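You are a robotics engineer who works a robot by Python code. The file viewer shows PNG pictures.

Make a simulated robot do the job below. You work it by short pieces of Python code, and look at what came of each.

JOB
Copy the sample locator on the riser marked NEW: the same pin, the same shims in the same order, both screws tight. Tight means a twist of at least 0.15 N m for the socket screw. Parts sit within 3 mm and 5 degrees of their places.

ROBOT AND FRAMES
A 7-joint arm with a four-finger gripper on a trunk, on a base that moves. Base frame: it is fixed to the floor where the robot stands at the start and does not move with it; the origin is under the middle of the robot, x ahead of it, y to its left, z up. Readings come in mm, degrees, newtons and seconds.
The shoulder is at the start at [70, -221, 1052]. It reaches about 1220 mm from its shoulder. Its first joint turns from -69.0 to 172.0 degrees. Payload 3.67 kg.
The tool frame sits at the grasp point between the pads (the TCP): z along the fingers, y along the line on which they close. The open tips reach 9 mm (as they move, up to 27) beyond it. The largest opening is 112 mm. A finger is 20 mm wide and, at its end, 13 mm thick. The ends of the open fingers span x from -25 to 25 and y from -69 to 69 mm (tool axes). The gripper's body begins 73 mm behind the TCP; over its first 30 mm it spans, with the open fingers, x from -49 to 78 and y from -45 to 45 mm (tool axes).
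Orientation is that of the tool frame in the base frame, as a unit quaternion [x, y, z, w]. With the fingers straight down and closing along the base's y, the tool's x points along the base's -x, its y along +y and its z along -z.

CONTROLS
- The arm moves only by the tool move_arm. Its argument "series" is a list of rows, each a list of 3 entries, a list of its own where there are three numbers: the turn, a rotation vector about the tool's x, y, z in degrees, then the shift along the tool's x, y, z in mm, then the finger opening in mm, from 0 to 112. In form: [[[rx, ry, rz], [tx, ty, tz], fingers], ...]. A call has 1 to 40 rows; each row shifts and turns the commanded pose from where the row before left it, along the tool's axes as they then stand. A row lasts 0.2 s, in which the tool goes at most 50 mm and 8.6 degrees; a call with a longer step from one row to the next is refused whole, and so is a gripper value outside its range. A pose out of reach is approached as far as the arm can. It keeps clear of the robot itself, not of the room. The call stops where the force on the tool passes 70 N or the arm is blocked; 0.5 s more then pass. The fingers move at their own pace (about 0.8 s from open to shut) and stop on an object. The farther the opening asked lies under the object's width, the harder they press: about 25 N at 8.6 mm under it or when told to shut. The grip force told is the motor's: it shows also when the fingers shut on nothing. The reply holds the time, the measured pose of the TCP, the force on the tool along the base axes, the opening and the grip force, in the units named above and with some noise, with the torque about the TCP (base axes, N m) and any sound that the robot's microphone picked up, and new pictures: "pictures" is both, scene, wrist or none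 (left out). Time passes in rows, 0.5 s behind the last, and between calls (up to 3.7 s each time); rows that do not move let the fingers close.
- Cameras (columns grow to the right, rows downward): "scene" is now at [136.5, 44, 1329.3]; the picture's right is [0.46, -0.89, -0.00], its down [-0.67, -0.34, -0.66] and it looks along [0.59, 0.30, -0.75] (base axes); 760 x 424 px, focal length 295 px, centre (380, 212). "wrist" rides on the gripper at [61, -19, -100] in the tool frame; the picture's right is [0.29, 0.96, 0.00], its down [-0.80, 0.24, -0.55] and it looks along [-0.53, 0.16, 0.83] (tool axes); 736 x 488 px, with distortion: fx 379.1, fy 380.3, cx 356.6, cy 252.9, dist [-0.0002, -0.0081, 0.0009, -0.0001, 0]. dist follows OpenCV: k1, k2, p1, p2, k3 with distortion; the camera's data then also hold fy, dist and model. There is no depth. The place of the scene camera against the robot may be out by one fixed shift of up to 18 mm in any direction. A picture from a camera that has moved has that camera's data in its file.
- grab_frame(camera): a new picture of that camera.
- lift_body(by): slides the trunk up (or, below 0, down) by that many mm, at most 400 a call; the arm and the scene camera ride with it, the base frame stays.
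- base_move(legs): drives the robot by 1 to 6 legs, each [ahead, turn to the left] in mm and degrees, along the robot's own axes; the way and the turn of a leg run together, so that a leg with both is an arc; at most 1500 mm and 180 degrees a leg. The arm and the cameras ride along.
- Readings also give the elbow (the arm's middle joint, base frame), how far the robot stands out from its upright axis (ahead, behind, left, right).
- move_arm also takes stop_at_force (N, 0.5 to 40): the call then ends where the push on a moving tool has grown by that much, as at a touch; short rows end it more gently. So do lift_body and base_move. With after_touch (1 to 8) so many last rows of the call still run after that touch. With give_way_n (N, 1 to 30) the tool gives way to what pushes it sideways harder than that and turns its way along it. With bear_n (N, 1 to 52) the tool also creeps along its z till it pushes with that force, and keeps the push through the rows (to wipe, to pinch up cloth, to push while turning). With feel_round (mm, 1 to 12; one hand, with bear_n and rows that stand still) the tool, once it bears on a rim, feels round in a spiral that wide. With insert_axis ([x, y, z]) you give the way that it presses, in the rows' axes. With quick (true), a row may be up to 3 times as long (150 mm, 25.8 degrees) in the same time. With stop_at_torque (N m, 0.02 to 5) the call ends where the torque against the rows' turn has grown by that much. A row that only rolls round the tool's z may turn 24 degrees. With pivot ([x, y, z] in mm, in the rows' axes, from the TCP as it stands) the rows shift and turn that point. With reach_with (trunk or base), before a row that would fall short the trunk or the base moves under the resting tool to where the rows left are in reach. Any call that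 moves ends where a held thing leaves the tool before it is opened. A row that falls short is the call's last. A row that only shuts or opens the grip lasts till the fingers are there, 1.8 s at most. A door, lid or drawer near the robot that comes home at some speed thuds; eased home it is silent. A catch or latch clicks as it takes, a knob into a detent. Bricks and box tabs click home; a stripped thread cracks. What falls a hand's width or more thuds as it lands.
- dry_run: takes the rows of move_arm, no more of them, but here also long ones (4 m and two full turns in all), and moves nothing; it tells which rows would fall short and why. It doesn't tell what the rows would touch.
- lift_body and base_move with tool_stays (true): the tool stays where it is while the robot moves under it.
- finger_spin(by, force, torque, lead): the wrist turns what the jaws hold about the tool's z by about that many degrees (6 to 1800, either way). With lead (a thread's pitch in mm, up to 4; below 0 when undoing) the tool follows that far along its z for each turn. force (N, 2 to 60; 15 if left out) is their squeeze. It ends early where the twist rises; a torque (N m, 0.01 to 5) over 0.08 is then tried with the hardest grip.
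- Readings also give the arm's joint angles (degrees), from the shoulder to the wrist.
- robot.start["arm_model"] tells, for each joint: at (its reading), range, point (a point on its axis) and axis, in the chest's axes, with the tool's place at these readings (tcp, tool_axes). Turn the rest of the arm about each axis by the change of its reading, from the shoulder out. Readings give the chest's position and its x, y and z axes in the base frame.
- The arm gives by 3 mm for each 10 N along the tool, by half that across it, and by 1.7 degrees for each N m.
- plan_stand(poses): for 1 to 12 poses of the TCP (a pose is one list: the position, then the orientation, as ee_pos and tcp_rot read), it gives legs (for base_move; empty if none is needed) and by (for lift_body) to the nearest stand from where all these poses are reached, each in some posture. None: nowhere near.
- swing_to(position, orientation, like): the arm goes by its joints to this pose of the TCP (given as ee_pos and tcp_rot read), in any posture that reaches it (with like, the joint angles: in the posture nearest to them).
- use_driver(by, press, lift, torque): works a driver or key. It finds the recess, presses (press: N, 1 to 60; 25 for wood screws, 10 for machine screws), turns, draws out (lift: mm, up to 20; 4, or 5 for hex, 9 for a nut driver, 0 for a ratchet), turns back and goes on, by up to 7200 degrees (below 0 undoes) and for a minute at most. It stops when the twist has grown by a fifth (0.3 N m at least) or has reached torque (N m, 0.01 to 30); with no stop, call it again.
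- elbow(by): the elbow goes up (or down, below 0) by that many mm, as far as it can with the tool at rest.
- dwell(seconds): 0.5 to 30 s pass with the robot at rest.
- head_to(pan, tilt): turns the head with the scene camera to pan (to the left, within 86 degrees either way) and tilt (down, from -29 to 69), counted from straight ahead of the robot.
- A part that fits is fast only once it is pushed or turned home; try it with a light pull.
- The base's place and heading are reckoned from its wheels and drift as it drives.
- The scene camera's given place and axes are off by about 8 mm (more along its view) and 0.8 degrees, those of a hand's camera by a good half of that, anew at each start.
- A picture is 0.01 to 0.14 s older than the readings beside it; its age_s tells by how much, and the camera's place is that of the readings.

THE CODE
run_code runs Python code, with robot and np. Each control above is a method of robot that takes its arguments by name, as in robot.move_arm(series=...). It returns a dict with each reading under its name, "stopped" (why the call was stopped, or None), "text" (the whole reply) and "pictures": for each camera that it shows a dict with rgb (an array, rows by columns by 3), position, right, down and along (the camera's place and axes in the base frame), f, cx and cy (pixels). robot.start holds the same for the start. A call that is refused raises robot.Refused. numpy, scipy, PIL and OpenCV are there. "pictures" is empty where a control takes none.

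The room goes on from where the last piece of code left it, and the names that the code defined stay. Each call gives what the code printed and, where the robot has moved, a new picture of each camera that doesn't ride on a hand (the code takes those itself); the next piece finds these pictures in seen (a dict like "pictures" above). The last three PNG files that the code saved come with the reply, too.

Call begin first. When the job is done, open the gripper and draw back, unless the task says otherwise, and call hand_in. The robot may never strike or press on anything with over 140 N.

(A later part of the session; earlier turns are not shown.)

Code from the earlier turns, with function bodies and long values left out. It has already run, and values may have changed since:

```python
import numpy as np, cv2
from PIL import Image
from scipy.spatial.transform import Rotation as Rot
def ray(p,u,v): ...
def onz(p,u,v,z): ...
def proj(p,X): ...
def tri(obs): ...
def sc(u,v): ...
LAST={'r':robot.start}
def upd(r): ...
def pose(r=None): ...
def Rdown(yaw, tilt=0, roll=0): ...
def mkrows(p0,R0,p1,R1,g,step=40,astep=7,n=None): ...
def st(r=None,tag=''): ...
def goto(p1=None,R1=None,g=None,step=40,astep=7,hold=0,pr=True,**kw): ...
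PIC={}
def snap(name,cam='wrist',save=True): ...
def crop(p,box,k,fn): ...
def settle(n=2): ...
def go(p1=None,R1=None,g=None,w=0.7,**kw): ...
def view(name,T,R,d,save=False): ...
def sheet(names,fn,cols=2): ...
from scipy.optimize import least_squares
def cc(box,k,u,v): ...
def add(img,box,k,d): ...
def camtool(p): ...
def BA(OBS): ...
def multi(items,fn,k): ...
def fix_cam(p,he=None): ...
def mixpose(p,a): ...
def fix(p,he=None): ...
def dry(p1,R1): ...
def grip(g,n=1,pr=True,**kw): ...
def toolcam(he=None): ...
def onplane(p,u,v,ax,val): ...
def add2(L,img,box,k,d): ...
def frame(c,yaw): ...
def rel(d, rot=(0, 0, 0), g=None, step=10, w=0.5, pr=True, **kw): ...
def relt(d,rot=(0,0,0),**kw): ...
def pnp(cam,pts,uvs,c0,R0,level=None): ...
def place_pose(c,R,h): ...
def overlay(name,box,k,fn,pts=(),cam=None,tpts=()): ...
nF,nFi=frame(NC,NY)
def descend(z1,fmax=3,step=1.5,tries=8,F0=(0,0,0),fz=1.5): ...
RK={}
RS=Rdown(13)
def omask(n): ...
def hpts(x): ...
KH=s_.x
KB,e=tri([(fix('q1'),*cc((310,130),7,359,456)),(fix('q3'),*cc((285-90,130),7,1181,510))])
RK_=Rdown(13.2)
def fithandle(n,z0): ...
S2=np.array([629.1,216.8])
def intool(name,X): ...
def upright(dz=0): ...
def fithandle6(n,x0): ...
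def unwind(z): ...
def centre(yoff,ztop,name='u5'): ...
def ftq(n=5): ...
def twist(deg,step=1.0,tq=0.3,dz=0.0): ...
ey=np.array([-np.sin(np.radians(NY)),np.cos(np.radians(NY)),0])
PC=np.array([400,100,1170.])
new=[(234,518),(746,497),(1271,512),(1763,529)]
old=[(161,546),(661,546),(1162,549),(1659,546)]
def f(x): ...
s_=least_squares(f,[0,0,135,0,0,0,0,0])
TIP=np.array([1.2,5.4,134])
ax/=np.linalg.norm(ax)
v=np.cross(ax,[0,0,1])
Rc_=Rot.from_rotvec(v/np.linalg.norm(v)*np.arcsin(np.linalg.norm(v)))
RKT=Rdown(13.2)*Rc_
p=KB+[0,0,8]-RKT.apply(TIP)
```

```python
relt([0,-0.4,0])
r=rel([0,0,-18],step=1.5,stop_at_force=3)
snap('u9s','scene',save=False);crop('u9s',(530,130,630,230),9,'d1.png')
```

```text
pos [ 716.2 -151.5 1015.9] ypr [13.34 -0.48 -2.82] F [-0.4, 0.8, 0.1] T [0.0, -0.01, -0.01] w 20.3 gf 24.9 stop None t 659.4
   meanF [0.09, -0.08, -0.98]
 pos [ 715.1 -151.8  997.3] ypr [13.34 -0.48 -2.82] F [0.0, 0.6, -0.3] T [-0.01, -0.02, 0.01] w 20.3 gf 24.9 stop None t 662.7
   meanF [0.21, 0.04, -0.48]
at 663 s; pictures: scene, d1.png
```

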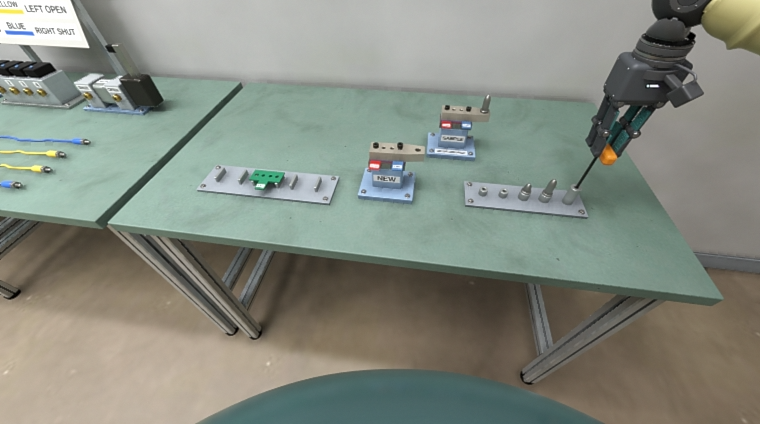

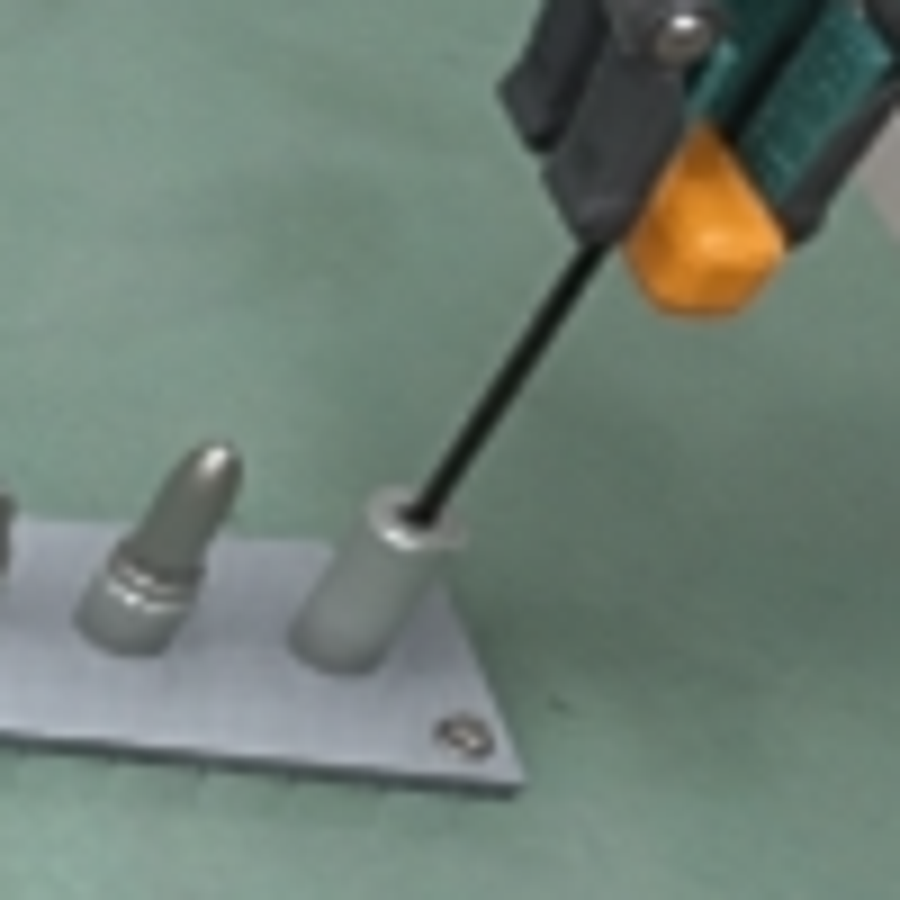

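```python
descend(958,fmax=3,step=2.5,F0=np.array([0,0,-0.7]),fz=0.6,tries=3)
assert pose()[0][2]<966
grip(25,1);grip(44,2)
rel([0,0,70],step=8)
go([660,20,1070],RS,g=112)
go([590,190,1030],RS)
view('q7',nF([0,-5,25]),Rdown(13,-38),60)
go([590,210,1030],RS)
view('q8',nF([0,0,35]),Rdown(13,22),60)
crop('q7',(230,170,490,320),7,'d1.png');crop('q8',(230,170,490,320),7,'d2.png')
```

```text
STOP pos [ 715.4 -153.   962.1] ypr [13.33 -0.38 -2.7 ] F [0.3, 0.2, -0.3] T [0.04, 0.04, 0.02] w 20.3 gf 25.3 stop stopped in row 16: the force on the tool changed by as much as was asked; the commanded pose now lies on the row's line, as far along as the tool got t 666.5
 pos [ 715.4 -153.   962.2] ypr [13.33 -0.38 -2.7 ] F [1.4, -0.4, -0.8] T [0.03, 0.04, 0.0] w 20.3 gf 24.7 stop None t 667.0
   meanF [-0.93, 0.4, -0.89]
 pos [ 715.4 -153.   962.2] ypr [13.33 -0.38 -2.7 ] F [0.1, 0.0, -1.3] T [0.02, 0.07, -0.01] w 20.3 gf 24.4 stop None t 667.8
   meanF [0.02, 0.33, -0.83]
STOP pos [ 715.3 -152.   962.6] ypr [13.34 -0.48 -2.82] F [-0.2, 0.0, 0.1] T [0.01, 0.04, -0.02] w 20.3 gf 25.0 stop stopped in row 2: the force on the tool changed by as much as was asked; the commanded pose now lies on the row's line, as far along as the tool got t 668.8
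 pos [ 715.3 -153.4  961.9] ypr [13.34 -0.6  -2.72] F [0.7, -0.2, -0.2] T [0.06, -0.01, 0.03] w 20.3 gf 24.8 stop None t 669.3
   meanF [0.28, 0.38, -0.26]
STOP pos [ 715.5 -153.5  962. ] ypr [13.45 -0.5  -2.6 ] F [-0.4, -0.2, -1.6] T [0.08, 0.03, 0.0] w 20.3 gf 24.3 stop stopped in row 2: the force on the tool changed by as much as was asked; the commanded pose now lies on the row's line, as far along as the tool got t 670.3
 pos [ 714.9 -152.3  961.8] ypr [13.45 -0.33 -3.04] F [-0.7, 0.2, 2.0] T [0.07, 0.06, 0.02] w 20.3 gf 24.8 stop None t 670.8
   meanF [-0.55, 0.81, -0.19]
 pos [ 715.2 -152.2  961.9] ypr [13.45 -0.36 -2.81] F [0.5, 0.5, -0.4] T [-0.01, -0.01, 0.0] w 24.8 gf 0.0 stop None t 671.4
 pos [ 714.6 -152.5  962.2] ypr [13.45 -0.36 -2.81] F [0.0, 0.5, -0.4] T [0.02, 0.01, -0.03] w 43.6 gf 0.0 stop None t 672.3
 pos [ 714.4 -151.9 1033.4] ypr [13.45 -0.36 -2.81] F [0.6, 0.0, 0.1] T [-0.01, -0.01, 0.01] w 43.6 gf 0.0 stop None t 675.1
   meanF [-0.11, 0.38, 0.1]
 pos [ 662.9   20.7 1069.5] ypr [12.86  0.    0.  ] F [0.0, 0.1, -0.6] T [-0.03, 0.0, 0.0] w 112.0 gf 0.0 stop None t 677.2
 pos [ 588.6  189.3 1028.8] ypr [12.86  0.13 -0.1 ] F [-0.6, 0.3, 0.2] T [0.0, -0.01, 0.0] w 112.0 gf 0.0 stop None t 679.3
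 pos [572.7 215.7 954.6] ypr [ 13.25 -37.89  -0.42] F [-0.2, -1.3, 0.2] T [0.01, 0.0, 0.01] w 112.0 gf 0.1 stop None t 681.9
 pos [ 588.8  209.7 1030.8] ypr [13.21 -0.37  0.19] F [-0.2, 0.0, 0.6] T [0.01, 0.0, 0.01] w 112.0 gf 0.0 stop None t 684.2
 pos [ 614.9  231.8 1002.9] ypr [12.98 21.95 -0.06] F [-0.4, -0.2, -0.2] T [-0.01, -0.01, -0.03] w 112.0 gf 0.1 stop None t 686.4
at 686 s; pictures: scene, d1.png, d2.png
```

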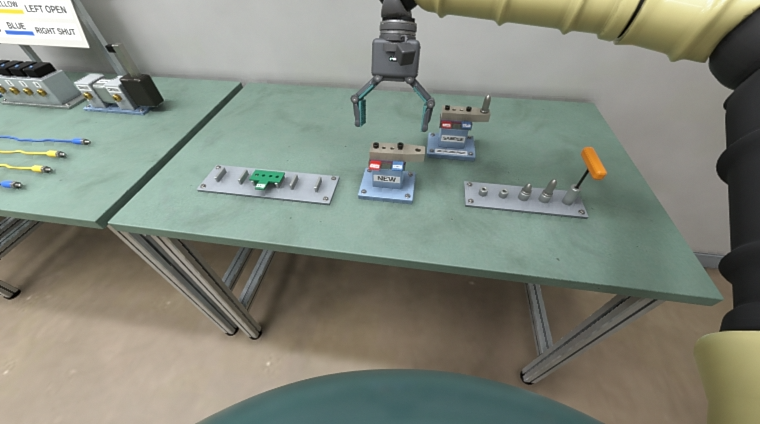

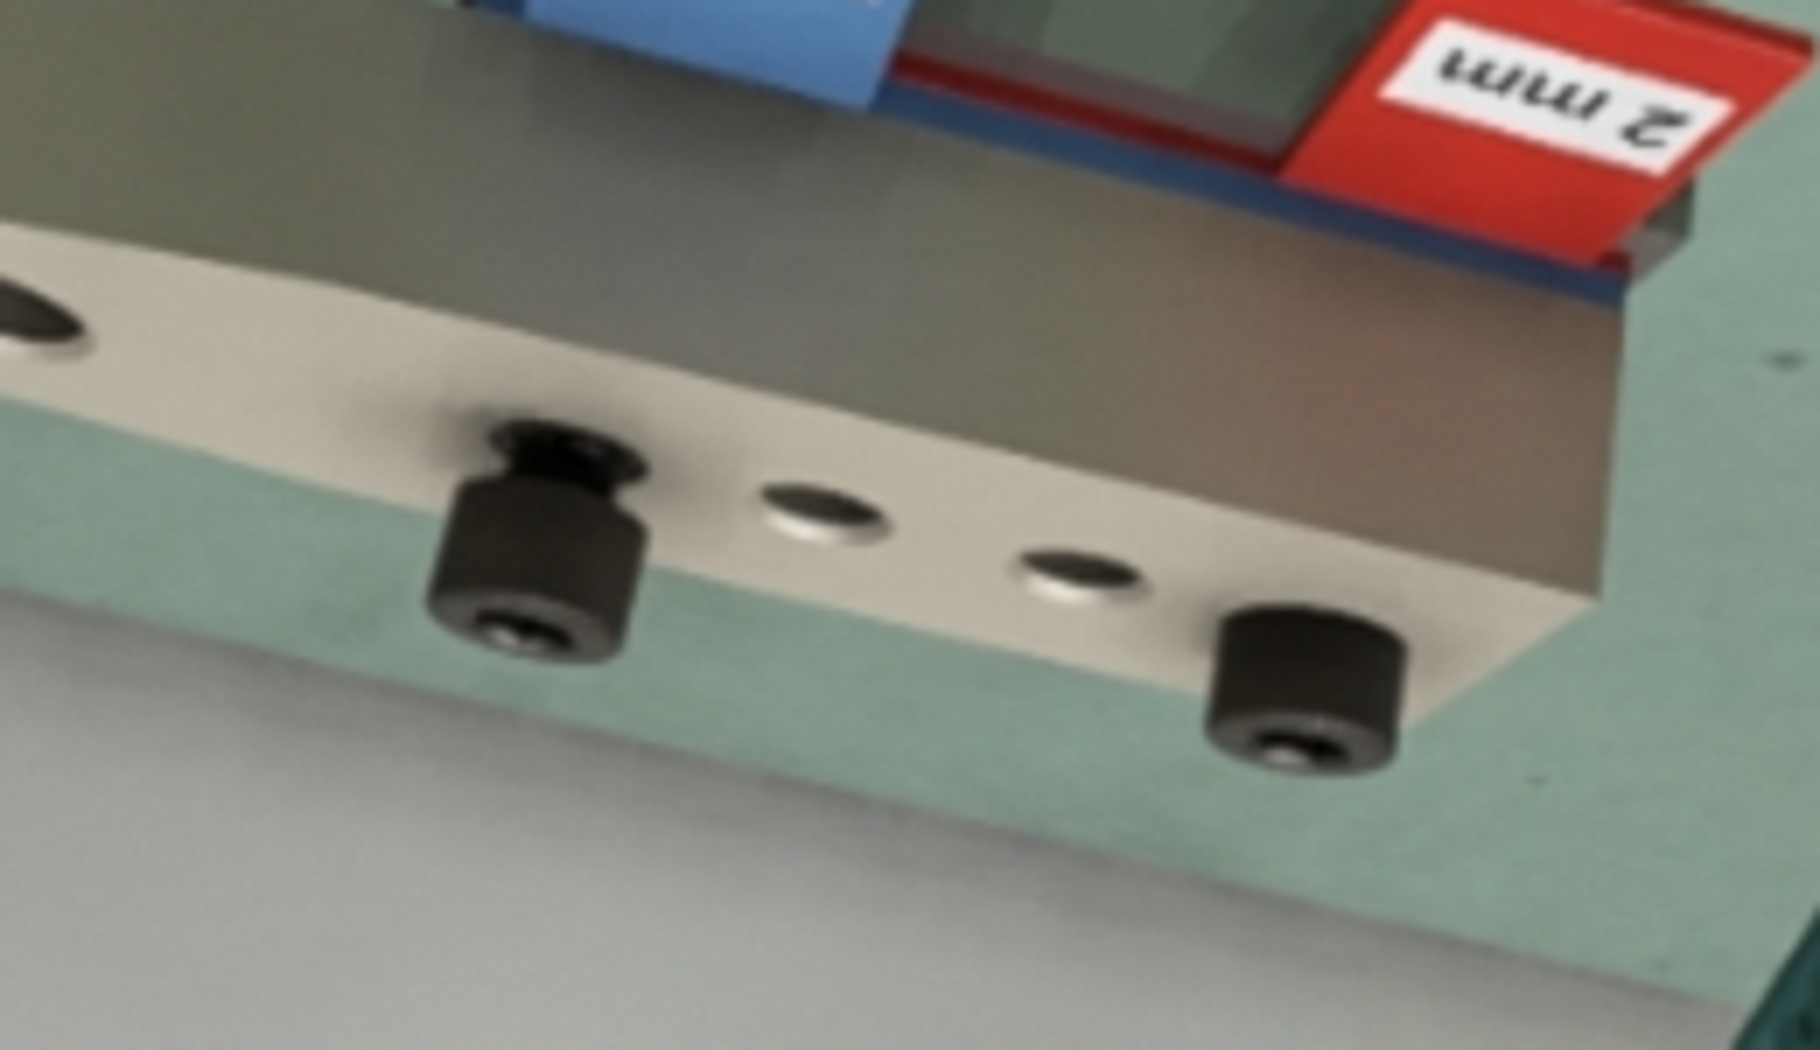

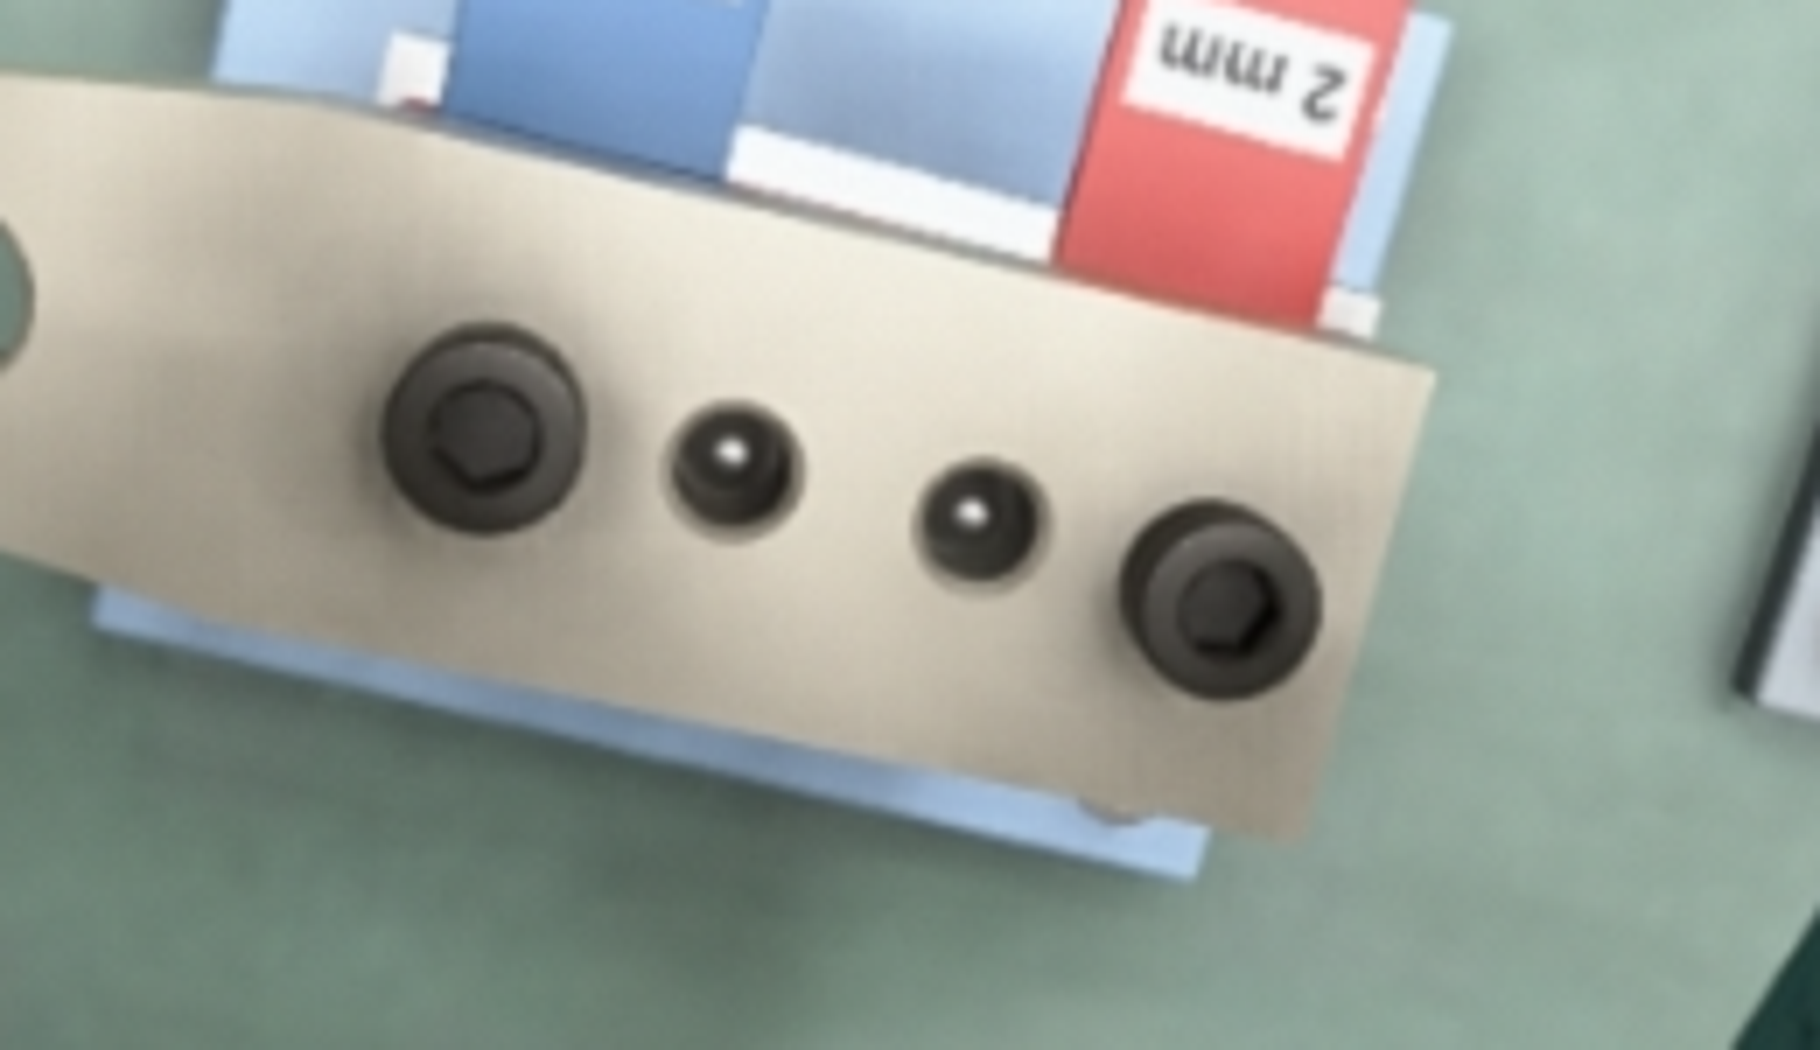

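```python
c8=fix('q8')
def hexang(c,box,k,cen,vs,z):
    C=onz(c,*cc(box,k,*cen),z);A=[]
    for v in vs:
        d=onz(c,*cc(box,k,*v),z)-C;A.append(np.degrees(np.arctan2(d[1],d[0])))
    print(C,nFi(C),np.round(np.array(A)%60,1))
hexang(c8,(230,170),7,(1229,607),[(1250,657),(1284,611),(1197,652)],943)
hexang(c8,(230,170),7,(484,435),[(485,493),(535,463),(434,463)],947.5)
go([640,100,1070],RS,g=44)
go([KH[0],KH[1],1050],RK_)
go([KH[0],KH[1],990],RK_)
snap('q4')
def omask(n):
    hsv=cv2.cvtColor(PIC[n]['rgb'],cv2.COLOR_RGB2HSV)
    m=((hsv[...,0]>5)&(hsv[...,0]<25)&(hsv[...,1]>140)&(hsv[...,2]>60)).astype(np.uint8)
    k,l,s_,_=cv2.connectedComponentsWithStats(m); i=1+np.argmax(s_[1:,4]); return (l==i)
fh=fithandle('q4',50);print(intool('q4',KB),intool('q4',KH[:3]))
```

```text
[617.96 266.81 943.  ] [ 0.46 24.75 33.  ] [52.3 52.9 53.8]
[629.75 216.84 947.5 ] [  0.66 -26.59  37.5 ] [27.5 28.  26.9]
 pos [ 638.4   99.2 1070.3] ypr [12.97 -0.11 -0.01] F [-0.3, 0.3, -1.0] T [0.0, 0.01, 0.0] w 43.6 gf 0.0 stop None t 688.3
 pos [ 716.5 -155.7 1048.8] ypr [12.97 -0.11 -0.01] F [-0.3, 0.0, 0.0] T [0.03, -0.05, 0.0] w 43.6 gf 0.1 stop None t 690.9
 pos [ 715.6 -154.6  989.8] ypr [13.55  0.47 -0.06] F [-0.8, 0.2, 0.1] T [0.03, -0.01, 0.0] w 43.6 gf 0.0 stop None t 692.5
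[-1.45 -0.82 50.36  0.21] 0.2766285445721579
[ -1.73   0.14 117.27] [-1.12 -0.56 50.89]
at 692 s; pictures: scene, q4.png
```

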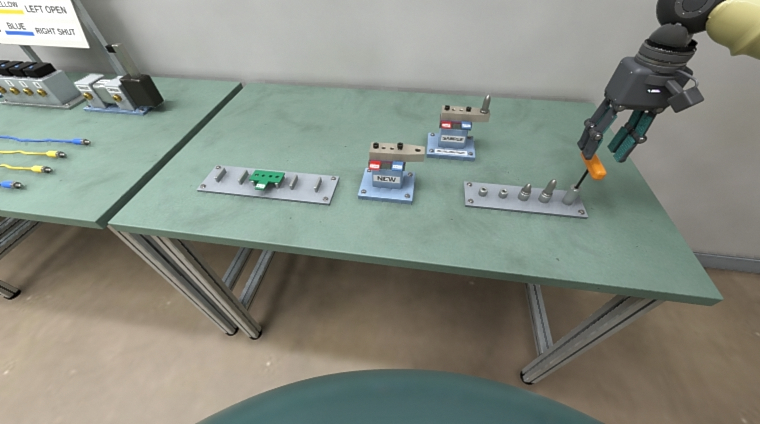

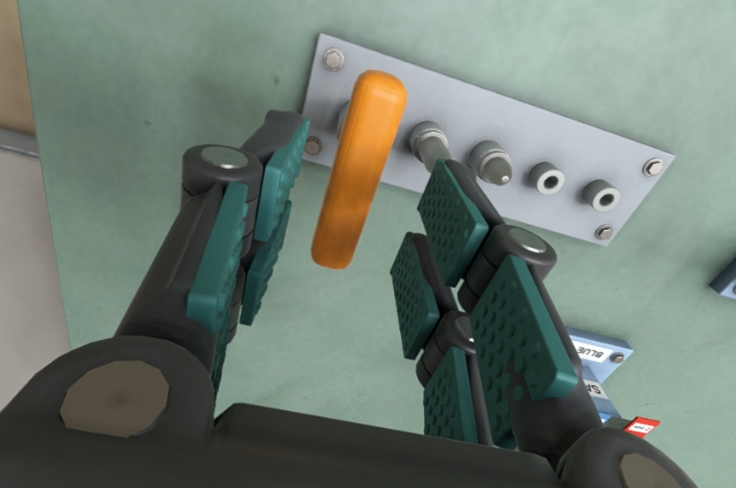

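```python
relt([fh[0]-0.1,fh[1]+0.55,0],rot=(0,0,fh[3]),g=34)
r=rel([0,0,-43],step=6,stop_at_force=4); assert not r['stopped']
snap('q5',save=False);fh=fithandle('q5',8)
assert abs(fh[0])<3 and abs(fh[1])<3
relt([fh[0]-0.1,fh[1]+0.55,0])
grip(24,1);grip(0,3);upd(robot.dwell(seconds=0.5));st()
snap('q6',save=False);fh=fithandle('q6',8);PKEY=pose()
r=rel([0,0,60],step=5,stop_at_force=8); assert not r['stopped']
rel([0,0,110],step=25)
PC=np.array([400,100,1170.])
go([520,0,1150],Rdown(0));go(PC,Rdown(20))
for i,y in enumerate((20,-70,-160)):
    go(PC,Rdown(y),astep=8); snap('tu%d'%i,'scene',save=False)
multi([('tu%d'%i,(380,100,100,140)) for i in range(3)],'d1.png',5)
go(PC,Rdown(-70),astep=8)
go([520,200,1150],Rdown(13),astep=8)
go([*S2,1100],Rdown(13))
go([*S2,1074],Rdown(13),step=4)
centre(-26,947.5)
snap('u3s','scene',save=False);crop('u3s',(340,90,440,190),9,'d2.png')
```

```text
pos [ 717.3 -154.4  988.6] ypr [13.09  0.46  0.05] F [-0.5, -0.7, -0.3] T [0.02, -0.03, -0.02] w 33.5 gf 0.0 stop None t 693.8
   meanF [0.03, 0.24, 0.02]
 pos [ 717.4 -153.   948.2] ypr [13.09  0.46  0.05] F [0.8, -0.5, -0.8] T [-0.03, 0.01, -0.01] w 33.5 gf 0.0 stop None t 696.4
   meanF [-0.29, -0.1, -0.07]
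[ 1.49 -1.49  7.61 -0.25] 0.5962413052058444
 pos [ 716.2 -154.   945.2] ypr [13.09  0.46  0.05] F [0.1, -1.1, 0.7] T [-0.01, 0.0, 0.02] w 33.5 gf 0.1 stop None t 697.4
   meanF [-0.19, 0.13, 0.05]
 pos [ 716.3 -153.7  945.7] ypr [13.09  0.46  0.05] F [-0.3, -0.4, 0.2] T [0.02, 0.0, 0.02] w 23.5 gf 0.1 stop None t 698.0
 pos [ 717.6 -155.7  946.8] ypr [13.09  0.46  0.05] F [0.5, -0.7, -0.8] T [-0.05, 0.04, 0.01] w 19.8 gf 25.2 stop None t 699.0
 pos [ 717.6 -155.6  946.8] ypr [13.09  0.46  0.05] F [0.2, 1.2, -0.2] T [-0.06, 0.02, 0.0] w 19.8 gf 24.6 stop None t 699.5
[ 0.35 -0.49  7.16  0.33] 0.5120473859713094
 pos [ 717.2 -154.3 1005.9] ypr [13.09  0.46  0.05] F [0.3, -0.3, -0.2] T [-0.05, 0.0, 0.01] w 19.8 gf 24.5 stop None t 702.9
   meanF [-0.01, -0.01, -0.39]
 pos [ 716.1 -155.2 1115.3] ypr [13.09  0.46  0.05] F [-0.5, 0.3, -1.4] T [0.01, -0.02, 0.0] w 19.8 gf 25.4 stop None t 704.8
   meanF [-0.05, 0.12, -0.3]
 pos [ 521.4    1.3 1152.2] ypr [-0.   -0.23  0.11] F [0.0, -0.3, -0.5] T [0.0, -0.04, 0.02] w 19.8 gf 25.0 stop None t 708.0
 pos [ 397.5  101.4 1168.6] ypr [19.81  0.21  0.15] F [-1.0, -0.3, -0.8] T [0.01, 0.0, -0.03] w 19.3 gf 24.6 stop None t 710.0
 pos [ 399.9   99.7 1171.2] ypr [20.28  0.02 -0.11] F [0.3, -0.2, -0.8] T [0.0, 0.0, 0.01] w 19.3 gf 25.3 stop None t 711.4
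 pos [ 399.1   97.7 1170. ] ypr [-69.8   -0.09   0.07] F [-0.4, 0.4, -0.5] T [-0.03, 0.0, 0.03] w 19.3 gf 24.4 stop None t 715.5
 pos [ 401.7  101.6 1170.5] ypr [-160.3    -0.07   -0.25] F [-0.9, -0.6, -0.9] T [0.04, 0.03, 0.0] w 19.3 gf 24.8 stop None t 719.2
 pos [ 400.4   99.1 1170.9] ypr [-69.96   0.     0.  ] F [0.4, 1.0, -0.1] T [-0.01, -0.01, 0.0] w 19.3 gf 25.2 stop None t 722.8
 pos [ 519.7  200.7 1149.2] ypr [12.97 -0.21 -0.14] F [0.3, -0.5, -1.3] T [-0.02, -0.01, -0.01] w 19.3 gf 24.4 stop None t 726.1
 pos [ 629.4  216.4 1098.7] ypr [12.97 -0.1  -0.13] F [0.5, 0.1, -0.3] T [0.02, -0.02, 0.01] w 19.3 gf 24.7 stop None t 728.0
 pos [ 627.6  215.5 1075.4] ypr [12.97 -0.1  -0.13] F [-0.8, -0.1, -0.9] T [-0.03, -0.01, -0.02] w 19.3 gf 24.4 stop None t 730.5
screw in tool [ -1.05   1.84 127.63]
 pos [ 628.9  217.9 1074.4] ypr [12.97 -0.1  -0.13] F [0.2, -0.3, -1.0] T [0.0, -0.03, -0.01] w 19.3 gf 24.9 stop None t 731.6
   meanF [0.02, 0.26, -0.47]
screw in tool [ -0.27  -0.78 127.38]
 pos [ 628.6  217.8 1074.4] ypr [12.97 -0.1  -0.13] F [0.6, 0.1, -0.4] T [0.0, -0.03, -0.01] w 19.3 gf 25.0 stop None t 732.4
   meanF [0.11, -0.62, -0.48]
at 732 s; pictures: scene, d1.png, d2.png
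```

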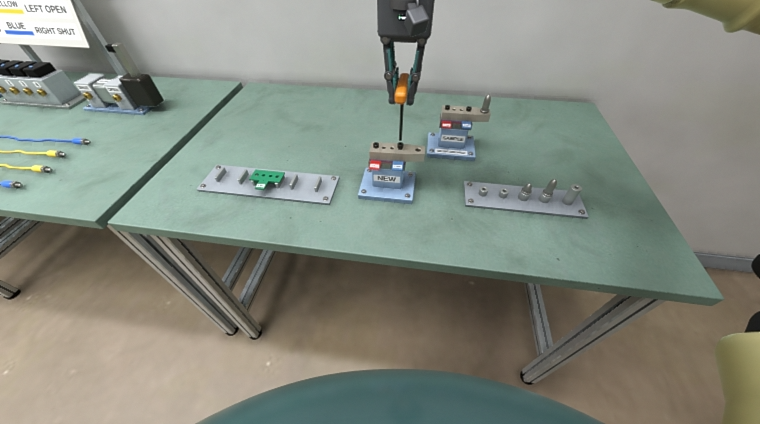

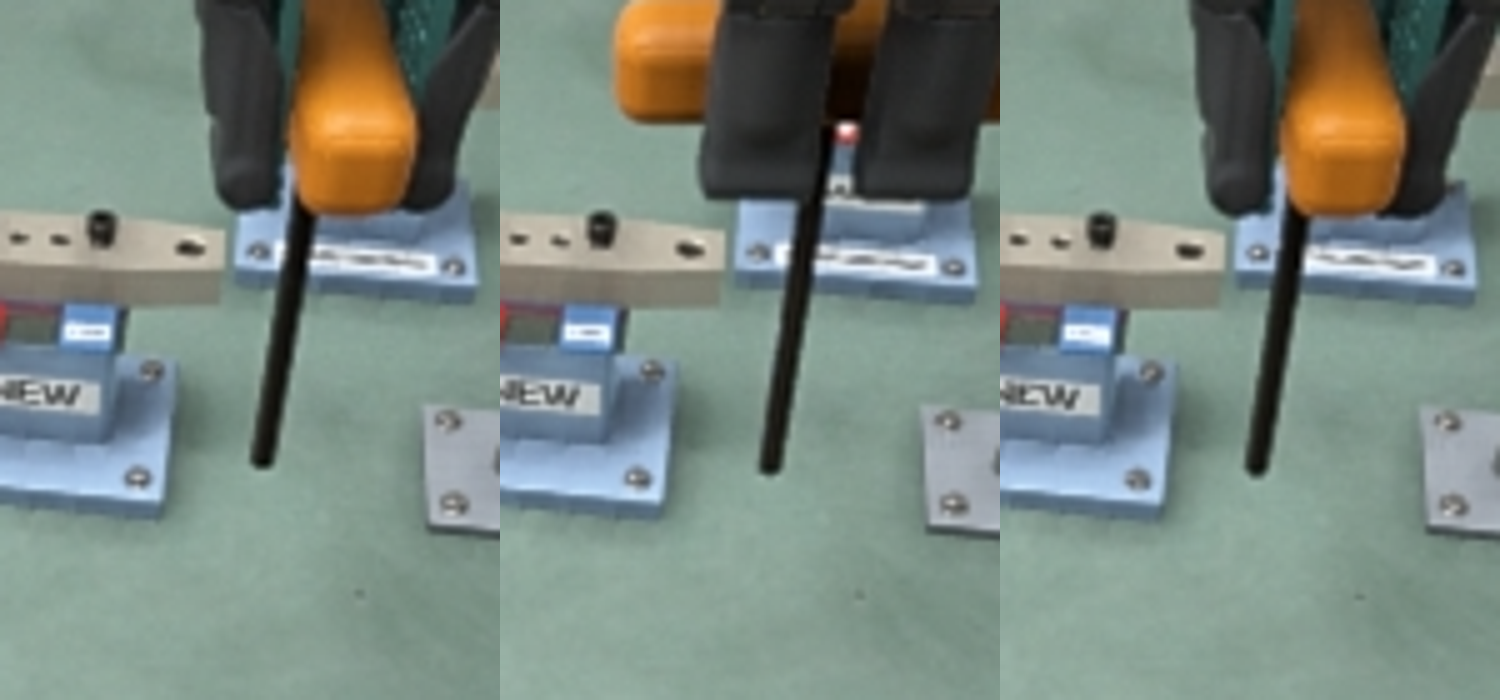

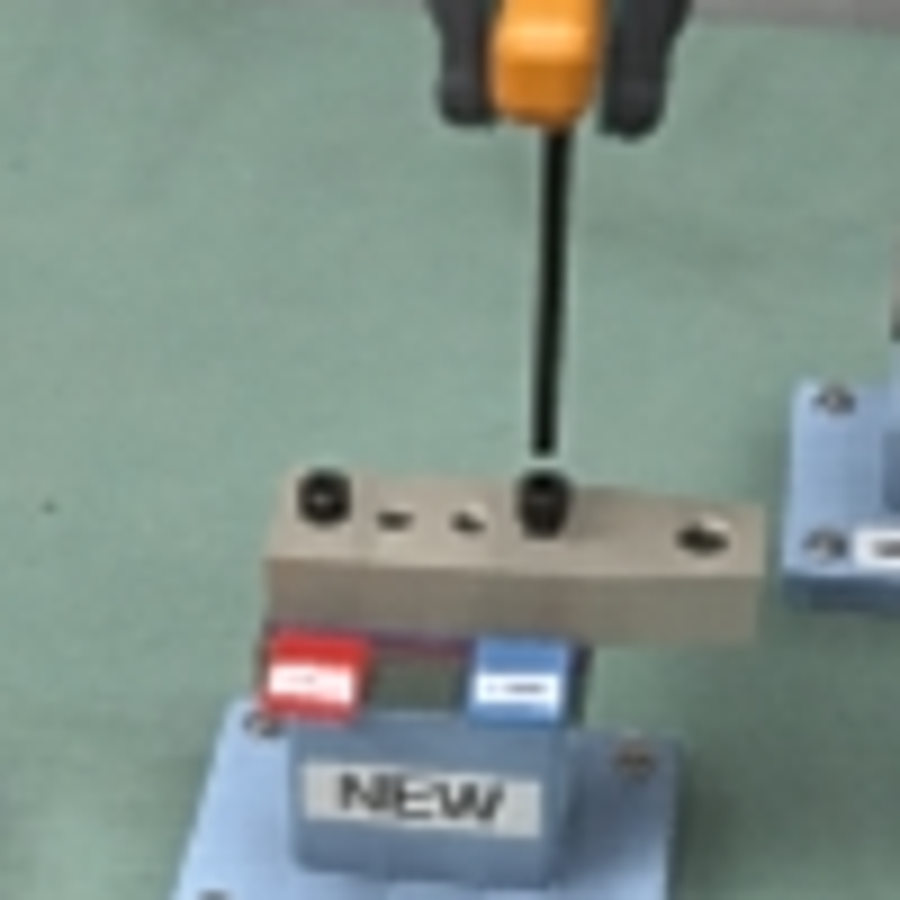

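```python
rel([0,0,-2],step=2)
r=upd(robot.use_driver(by=2200,press=10,lift=5,torque=0.45)); print(r['text'])
snap('u3s','scene',save=False);crop('u3s',(340,90,440,190),9,'d2.png')
```

```text
pos [ 628.6  218.5 1072.9] ypr [12.97 -0.1  -0.13] F [0.0, 1.0, -0.5] T [-0.01, 0.02, -0.02] w 19.3 gf 25.2 stop None t 733.4
   meanF [0.15, -0.1, -0.81]
t: 788.7
ee_pos: [629.6, 218.1, 1063.6]
tcp_rot: [0.769, -0.64, 0.001, 0.001]
ft_force: [-0.6, -0.3, -0.9]
ft_torque: [-0.03, -0.02, 0.0]
width: 19.3
gripper_force: 24.7
joint angles: [149.3, 16.8, 39.5, 105.3, 144.6, 63.8, 149.6]
elbow: [457.3, -186.3, 1470.3]
trunk travel left (down, up): [-500.0, 340.0]
robot x, y, heading: [-1.4, 1.6, 22.1]
stands out: [731.0, 280.0, 300.0, 438.0]
chest position: [0.4, 0.3, 1053.4]
chest axes: [[0.9259, 0.3777, -0.0001], [-0.3777, 0.9259, 0.0], [0.0001, 0.0, 1.0]]
head pan, tilt: [0.0, 48.0]
turned: 675.0
at 789 s; pictures: scene, d2.png
```

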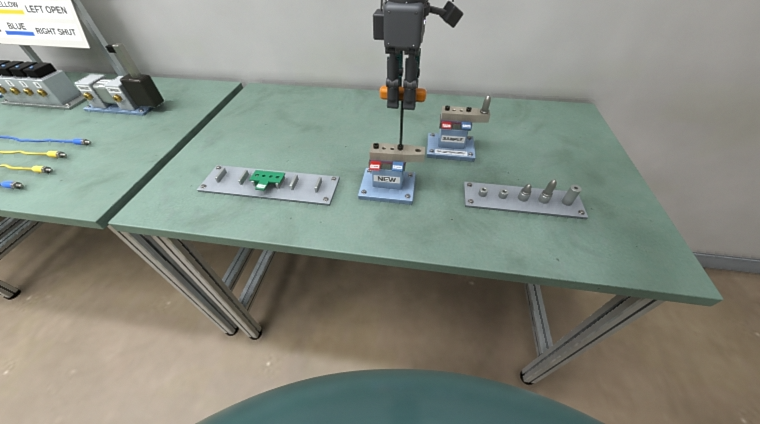

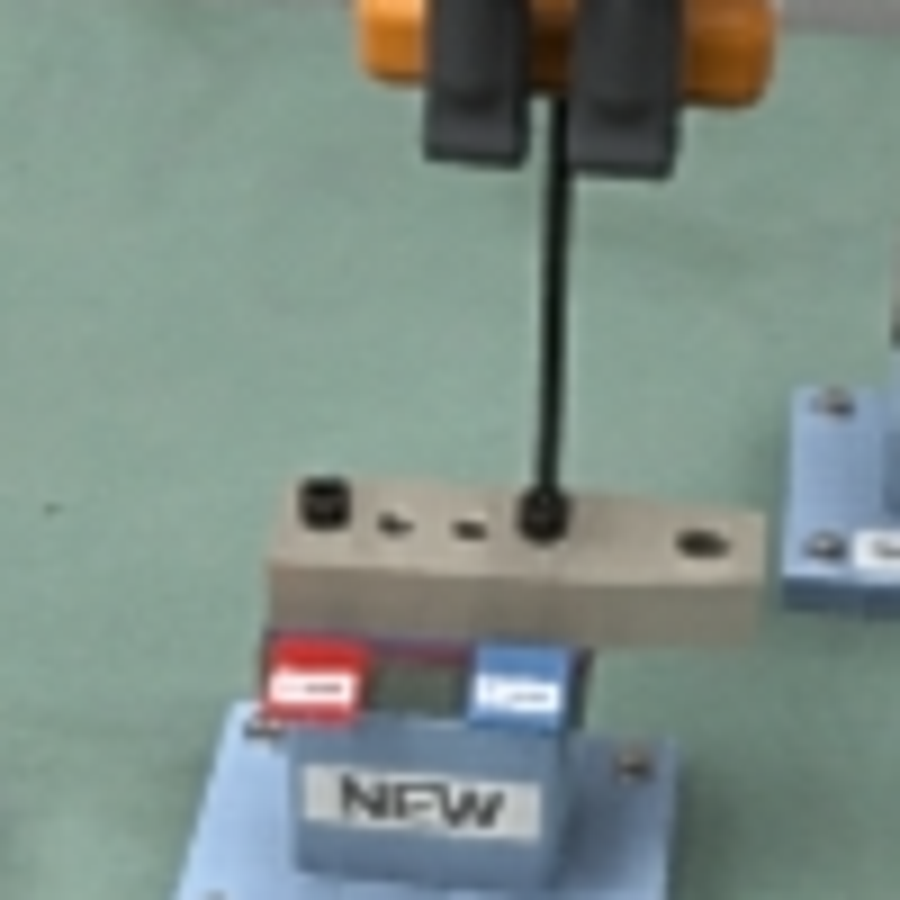

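```python
r=rel([0,0,5],step=1,stop_at_force=4); assert not r['stopped']
upright(0)
r=upd(robot.use_driver(by=1500,press=10,lift=5,torque=0.45)); print(r['text'])
snap('u3s','scene',save=False);crop('u3s',(340,90,440,190),9,'d2.png')
```

```text
pos [ 628.8  217.7 1068.4] ypr [100.46   0.16   0.01] F [0.5, 0.3, -0.9] T [0.01, 0.01, 0.03] w 19.3 gf 24.9 stop None t 790.7
   meanF [0.13, -0.34, -0.67]
tip [628.83 217.36 949.4 ] lean 0.16197880098222836
 pos [ 628.7  217.7 1068.4] ypr [100.46   0.16   0.01] F [-1.0, -0.5, -0.3] T [0.0, -0.03, 0.0] w 19.3 gf 24.9 stop None t 791.7
t: 848.4
ee_pos: [629.6, 215.4, 1053.8]
tcp_rot: [0.874, -0.486, -0.008, -0.005]
ft_force: [-0.8, 0.0, 0.4]
ft_torque: [0.09, 0.08, 0.0]
width: 19.7
gripper_force: 24.8
joint angles: [148.5, 17.9, 39.9, 106.0, 144.0, 62.6, 128.4]
elbow: [467.4, -198.9, 1467.5]
trunk travel left (down, up): [-501.0, 339.0]
robot x, y, heading: [-1.4, 1.6, 22.1]
stands out: [731.0, 280.0, 300.0, 448.0]
chest position: [0.8, -0.2, 1053.7]
chest axes: [[0.9258, 0.3779, -0.0003], [-0.3779, 0.9258, 0.0007], [0.0005, -0.0005, 1.0]]
head pan, tilt: [0.0, 48.0]
turned: 593.0
stopped: the twist has grown
at 848 s; pictures: scene, d2.png
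```

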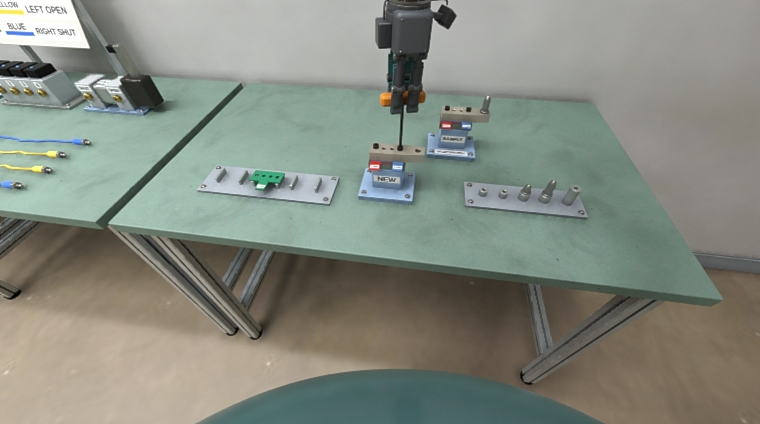

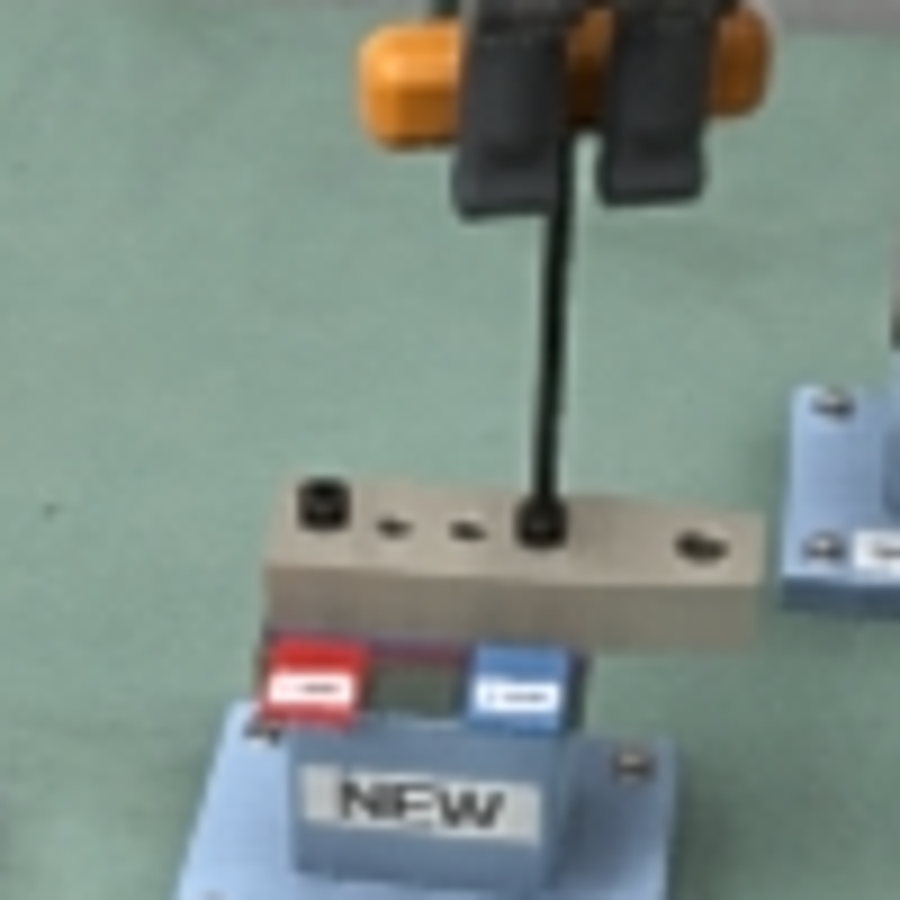

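```python
ftq(2)
rel([0,0,-1.0],step=0.5,pr=False)
for i in range(8):
    r=twist(3,1.0,0.5); tz=r['ft_torque'][2]; F,T=ftq(2)
    if r['stopped'] or tz>0.45: break
print(LAST['r']['joint angles'])
```

```text
pos [ 629.2  217.5 1054.5] yaw 122.20 F [-0.94 -0.06  0.04] T [-0.035, 0.095, 0.005]
stopped: None T [-0.08, -0.02, 0.11]
pos [ 628.7  215.9 1055.5] yaw 119.33 F [ 0.03 -0.55  3.21] T [-0.02, 0.06, 0.085]
stopped: None T [-0.06, -0.02, 0.46]
pos [ 629.   215.8 1055.5] yaw 116.97 F [-0.26  0.73  2.83] T [0.01, 0.07, 0.43]
[147.7, 18.8, 41.3, 106.2, 142.1, 63.4, 135.1]
at 854 s; pictures: scene
```

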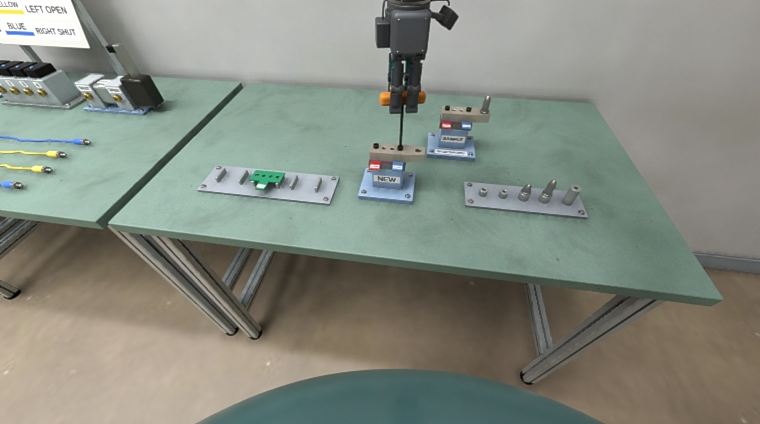

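```python
def relax_out():
    for i in range(8):
        twist(-1,0.5,0.5);F,T=ftq(2)
        if T[2]<0.04: break
    twist(-1,0.5,0.5);F,T=ftq(2)
    for i in range(4):
        r=rel([0,0,1070-pose()[0][2]],step=1.2,stop_at_force=8)
        if not r['stopped']: return True
        F,T=ftq(2)
        rel(np.r_[np.clip(F[:2]*0.3,-0.6,0.6),0])
    return False
ok=relax_out();print(ok)
snap('u4',save=False);fh=fithandle('u4',8)
snap('u3s','scene',save=False);crop('u3s',(340,90,440,190),9,'d2.png')
```

```text
stopped: None T [-0.01, 0.0, 0.14]
pos [ 629.   215.8 1055.4] yaw 117.33 F [-0.58  0.78  3.16] T [-0.015, 0.005, 0.205]
stopped: None T [0.07, 0.03, 0.01]
pos [ 629.1  215.8 1055.4] yaw 118.31 F [-0.09 -0.06  3.58] T [0.015, 0.005, 0.045]
stopped: None T [0.02, 0.04, 0.01]
pos [ 629.1  215.7 1055.4] yaw 119.08 F [-0.58  0.62  3.41] T [0.035, 0.01, 0.0]
stopped: None T [0.01, -0.04, 0.0]
pos [ 629.   216.3 1055.4] yaw 120.10 F [ 0.08 -0.09  4.21] T [-0.045, -0.06, -0.02]
 pos [ 629.3  217.1 1068.7] ypr [120.1   -0.53  -0.23] F [-0.5, 0.0, -0.8] T [0.02, 0.04, -0.01] w 19.6 gf 24.9 stop None t 864.2
   meanF [0.08, -0.23, -0.72]
True
[-1.06 -0.18  7.77  0.35] 0.8700108205871785
at 864 s; pictures: scene, d2.png
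```

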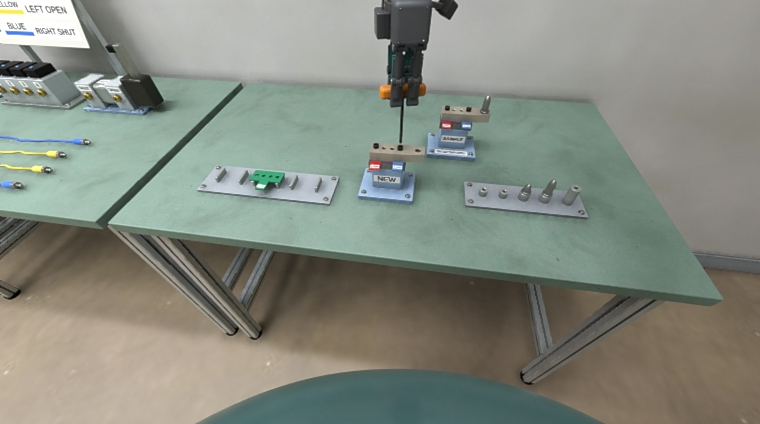

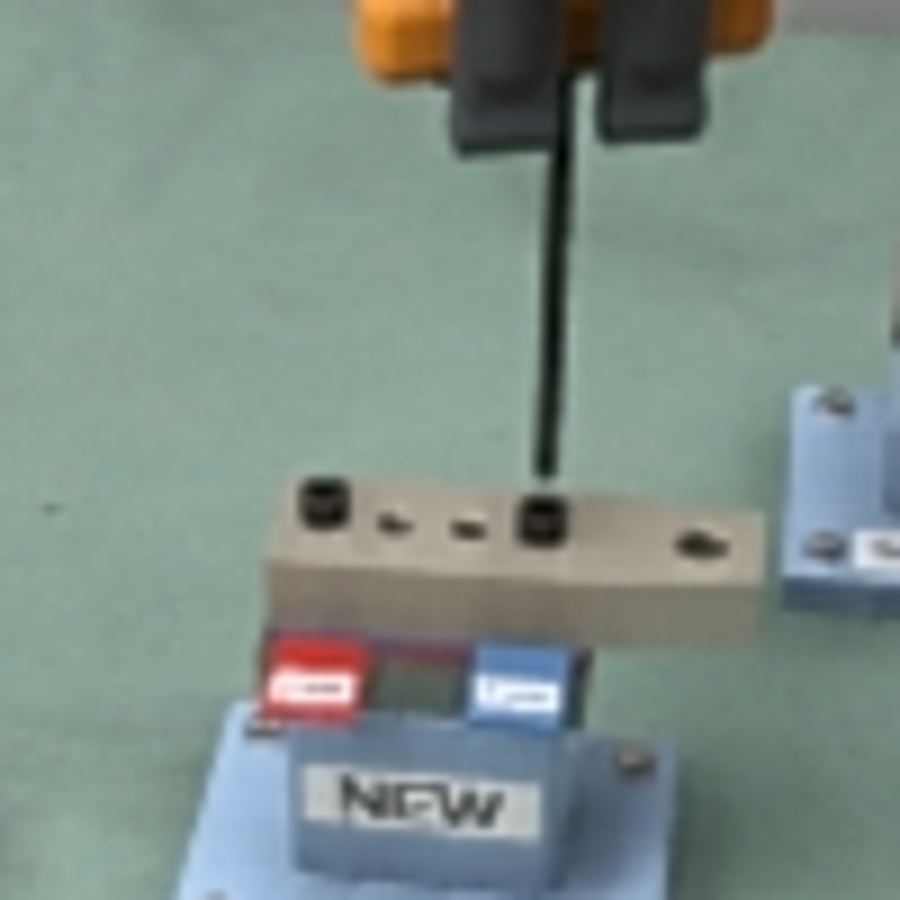

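```python
PR2=pose()
r=rel(ey*52,step=5,stop_at_force=3); assert not r['stopped']
snap('u10',save=False)
uv=proj(fix('u10'),nF([0,-26,33]))[0];print(uv)
bx=(int(uv[0])-30,max(0,int(uv[1])-30));print(bx)
im=PIC['u10']['rgb'][bx[1]:bx[1]+60,bx[0]:bx[0]+60].astype(float)
Image.fromarray(np.clip(im*2.5,0,255).astype(np.uint8)).resize((900,900),Image.BICUBIC).save('d1.png')
snap('u3s','scene',save=False);crop('u3s',(340,90,440,190),9,'d2.png')
```

```text
pos [ 617.6  267.3 1069.1] ypr [120.1   -0.53  -0.23] F [0.4, -0.2, -0.4] T [-0.02, -0.02, 0.01] w 19.6 gf 24.5 stop None t 867.4
   meanF [0.52, -0.23, -0.59]
[412.64  42.09]
(382, 12)
at 867 s; pictures: scene, d1.png, d2.png
```

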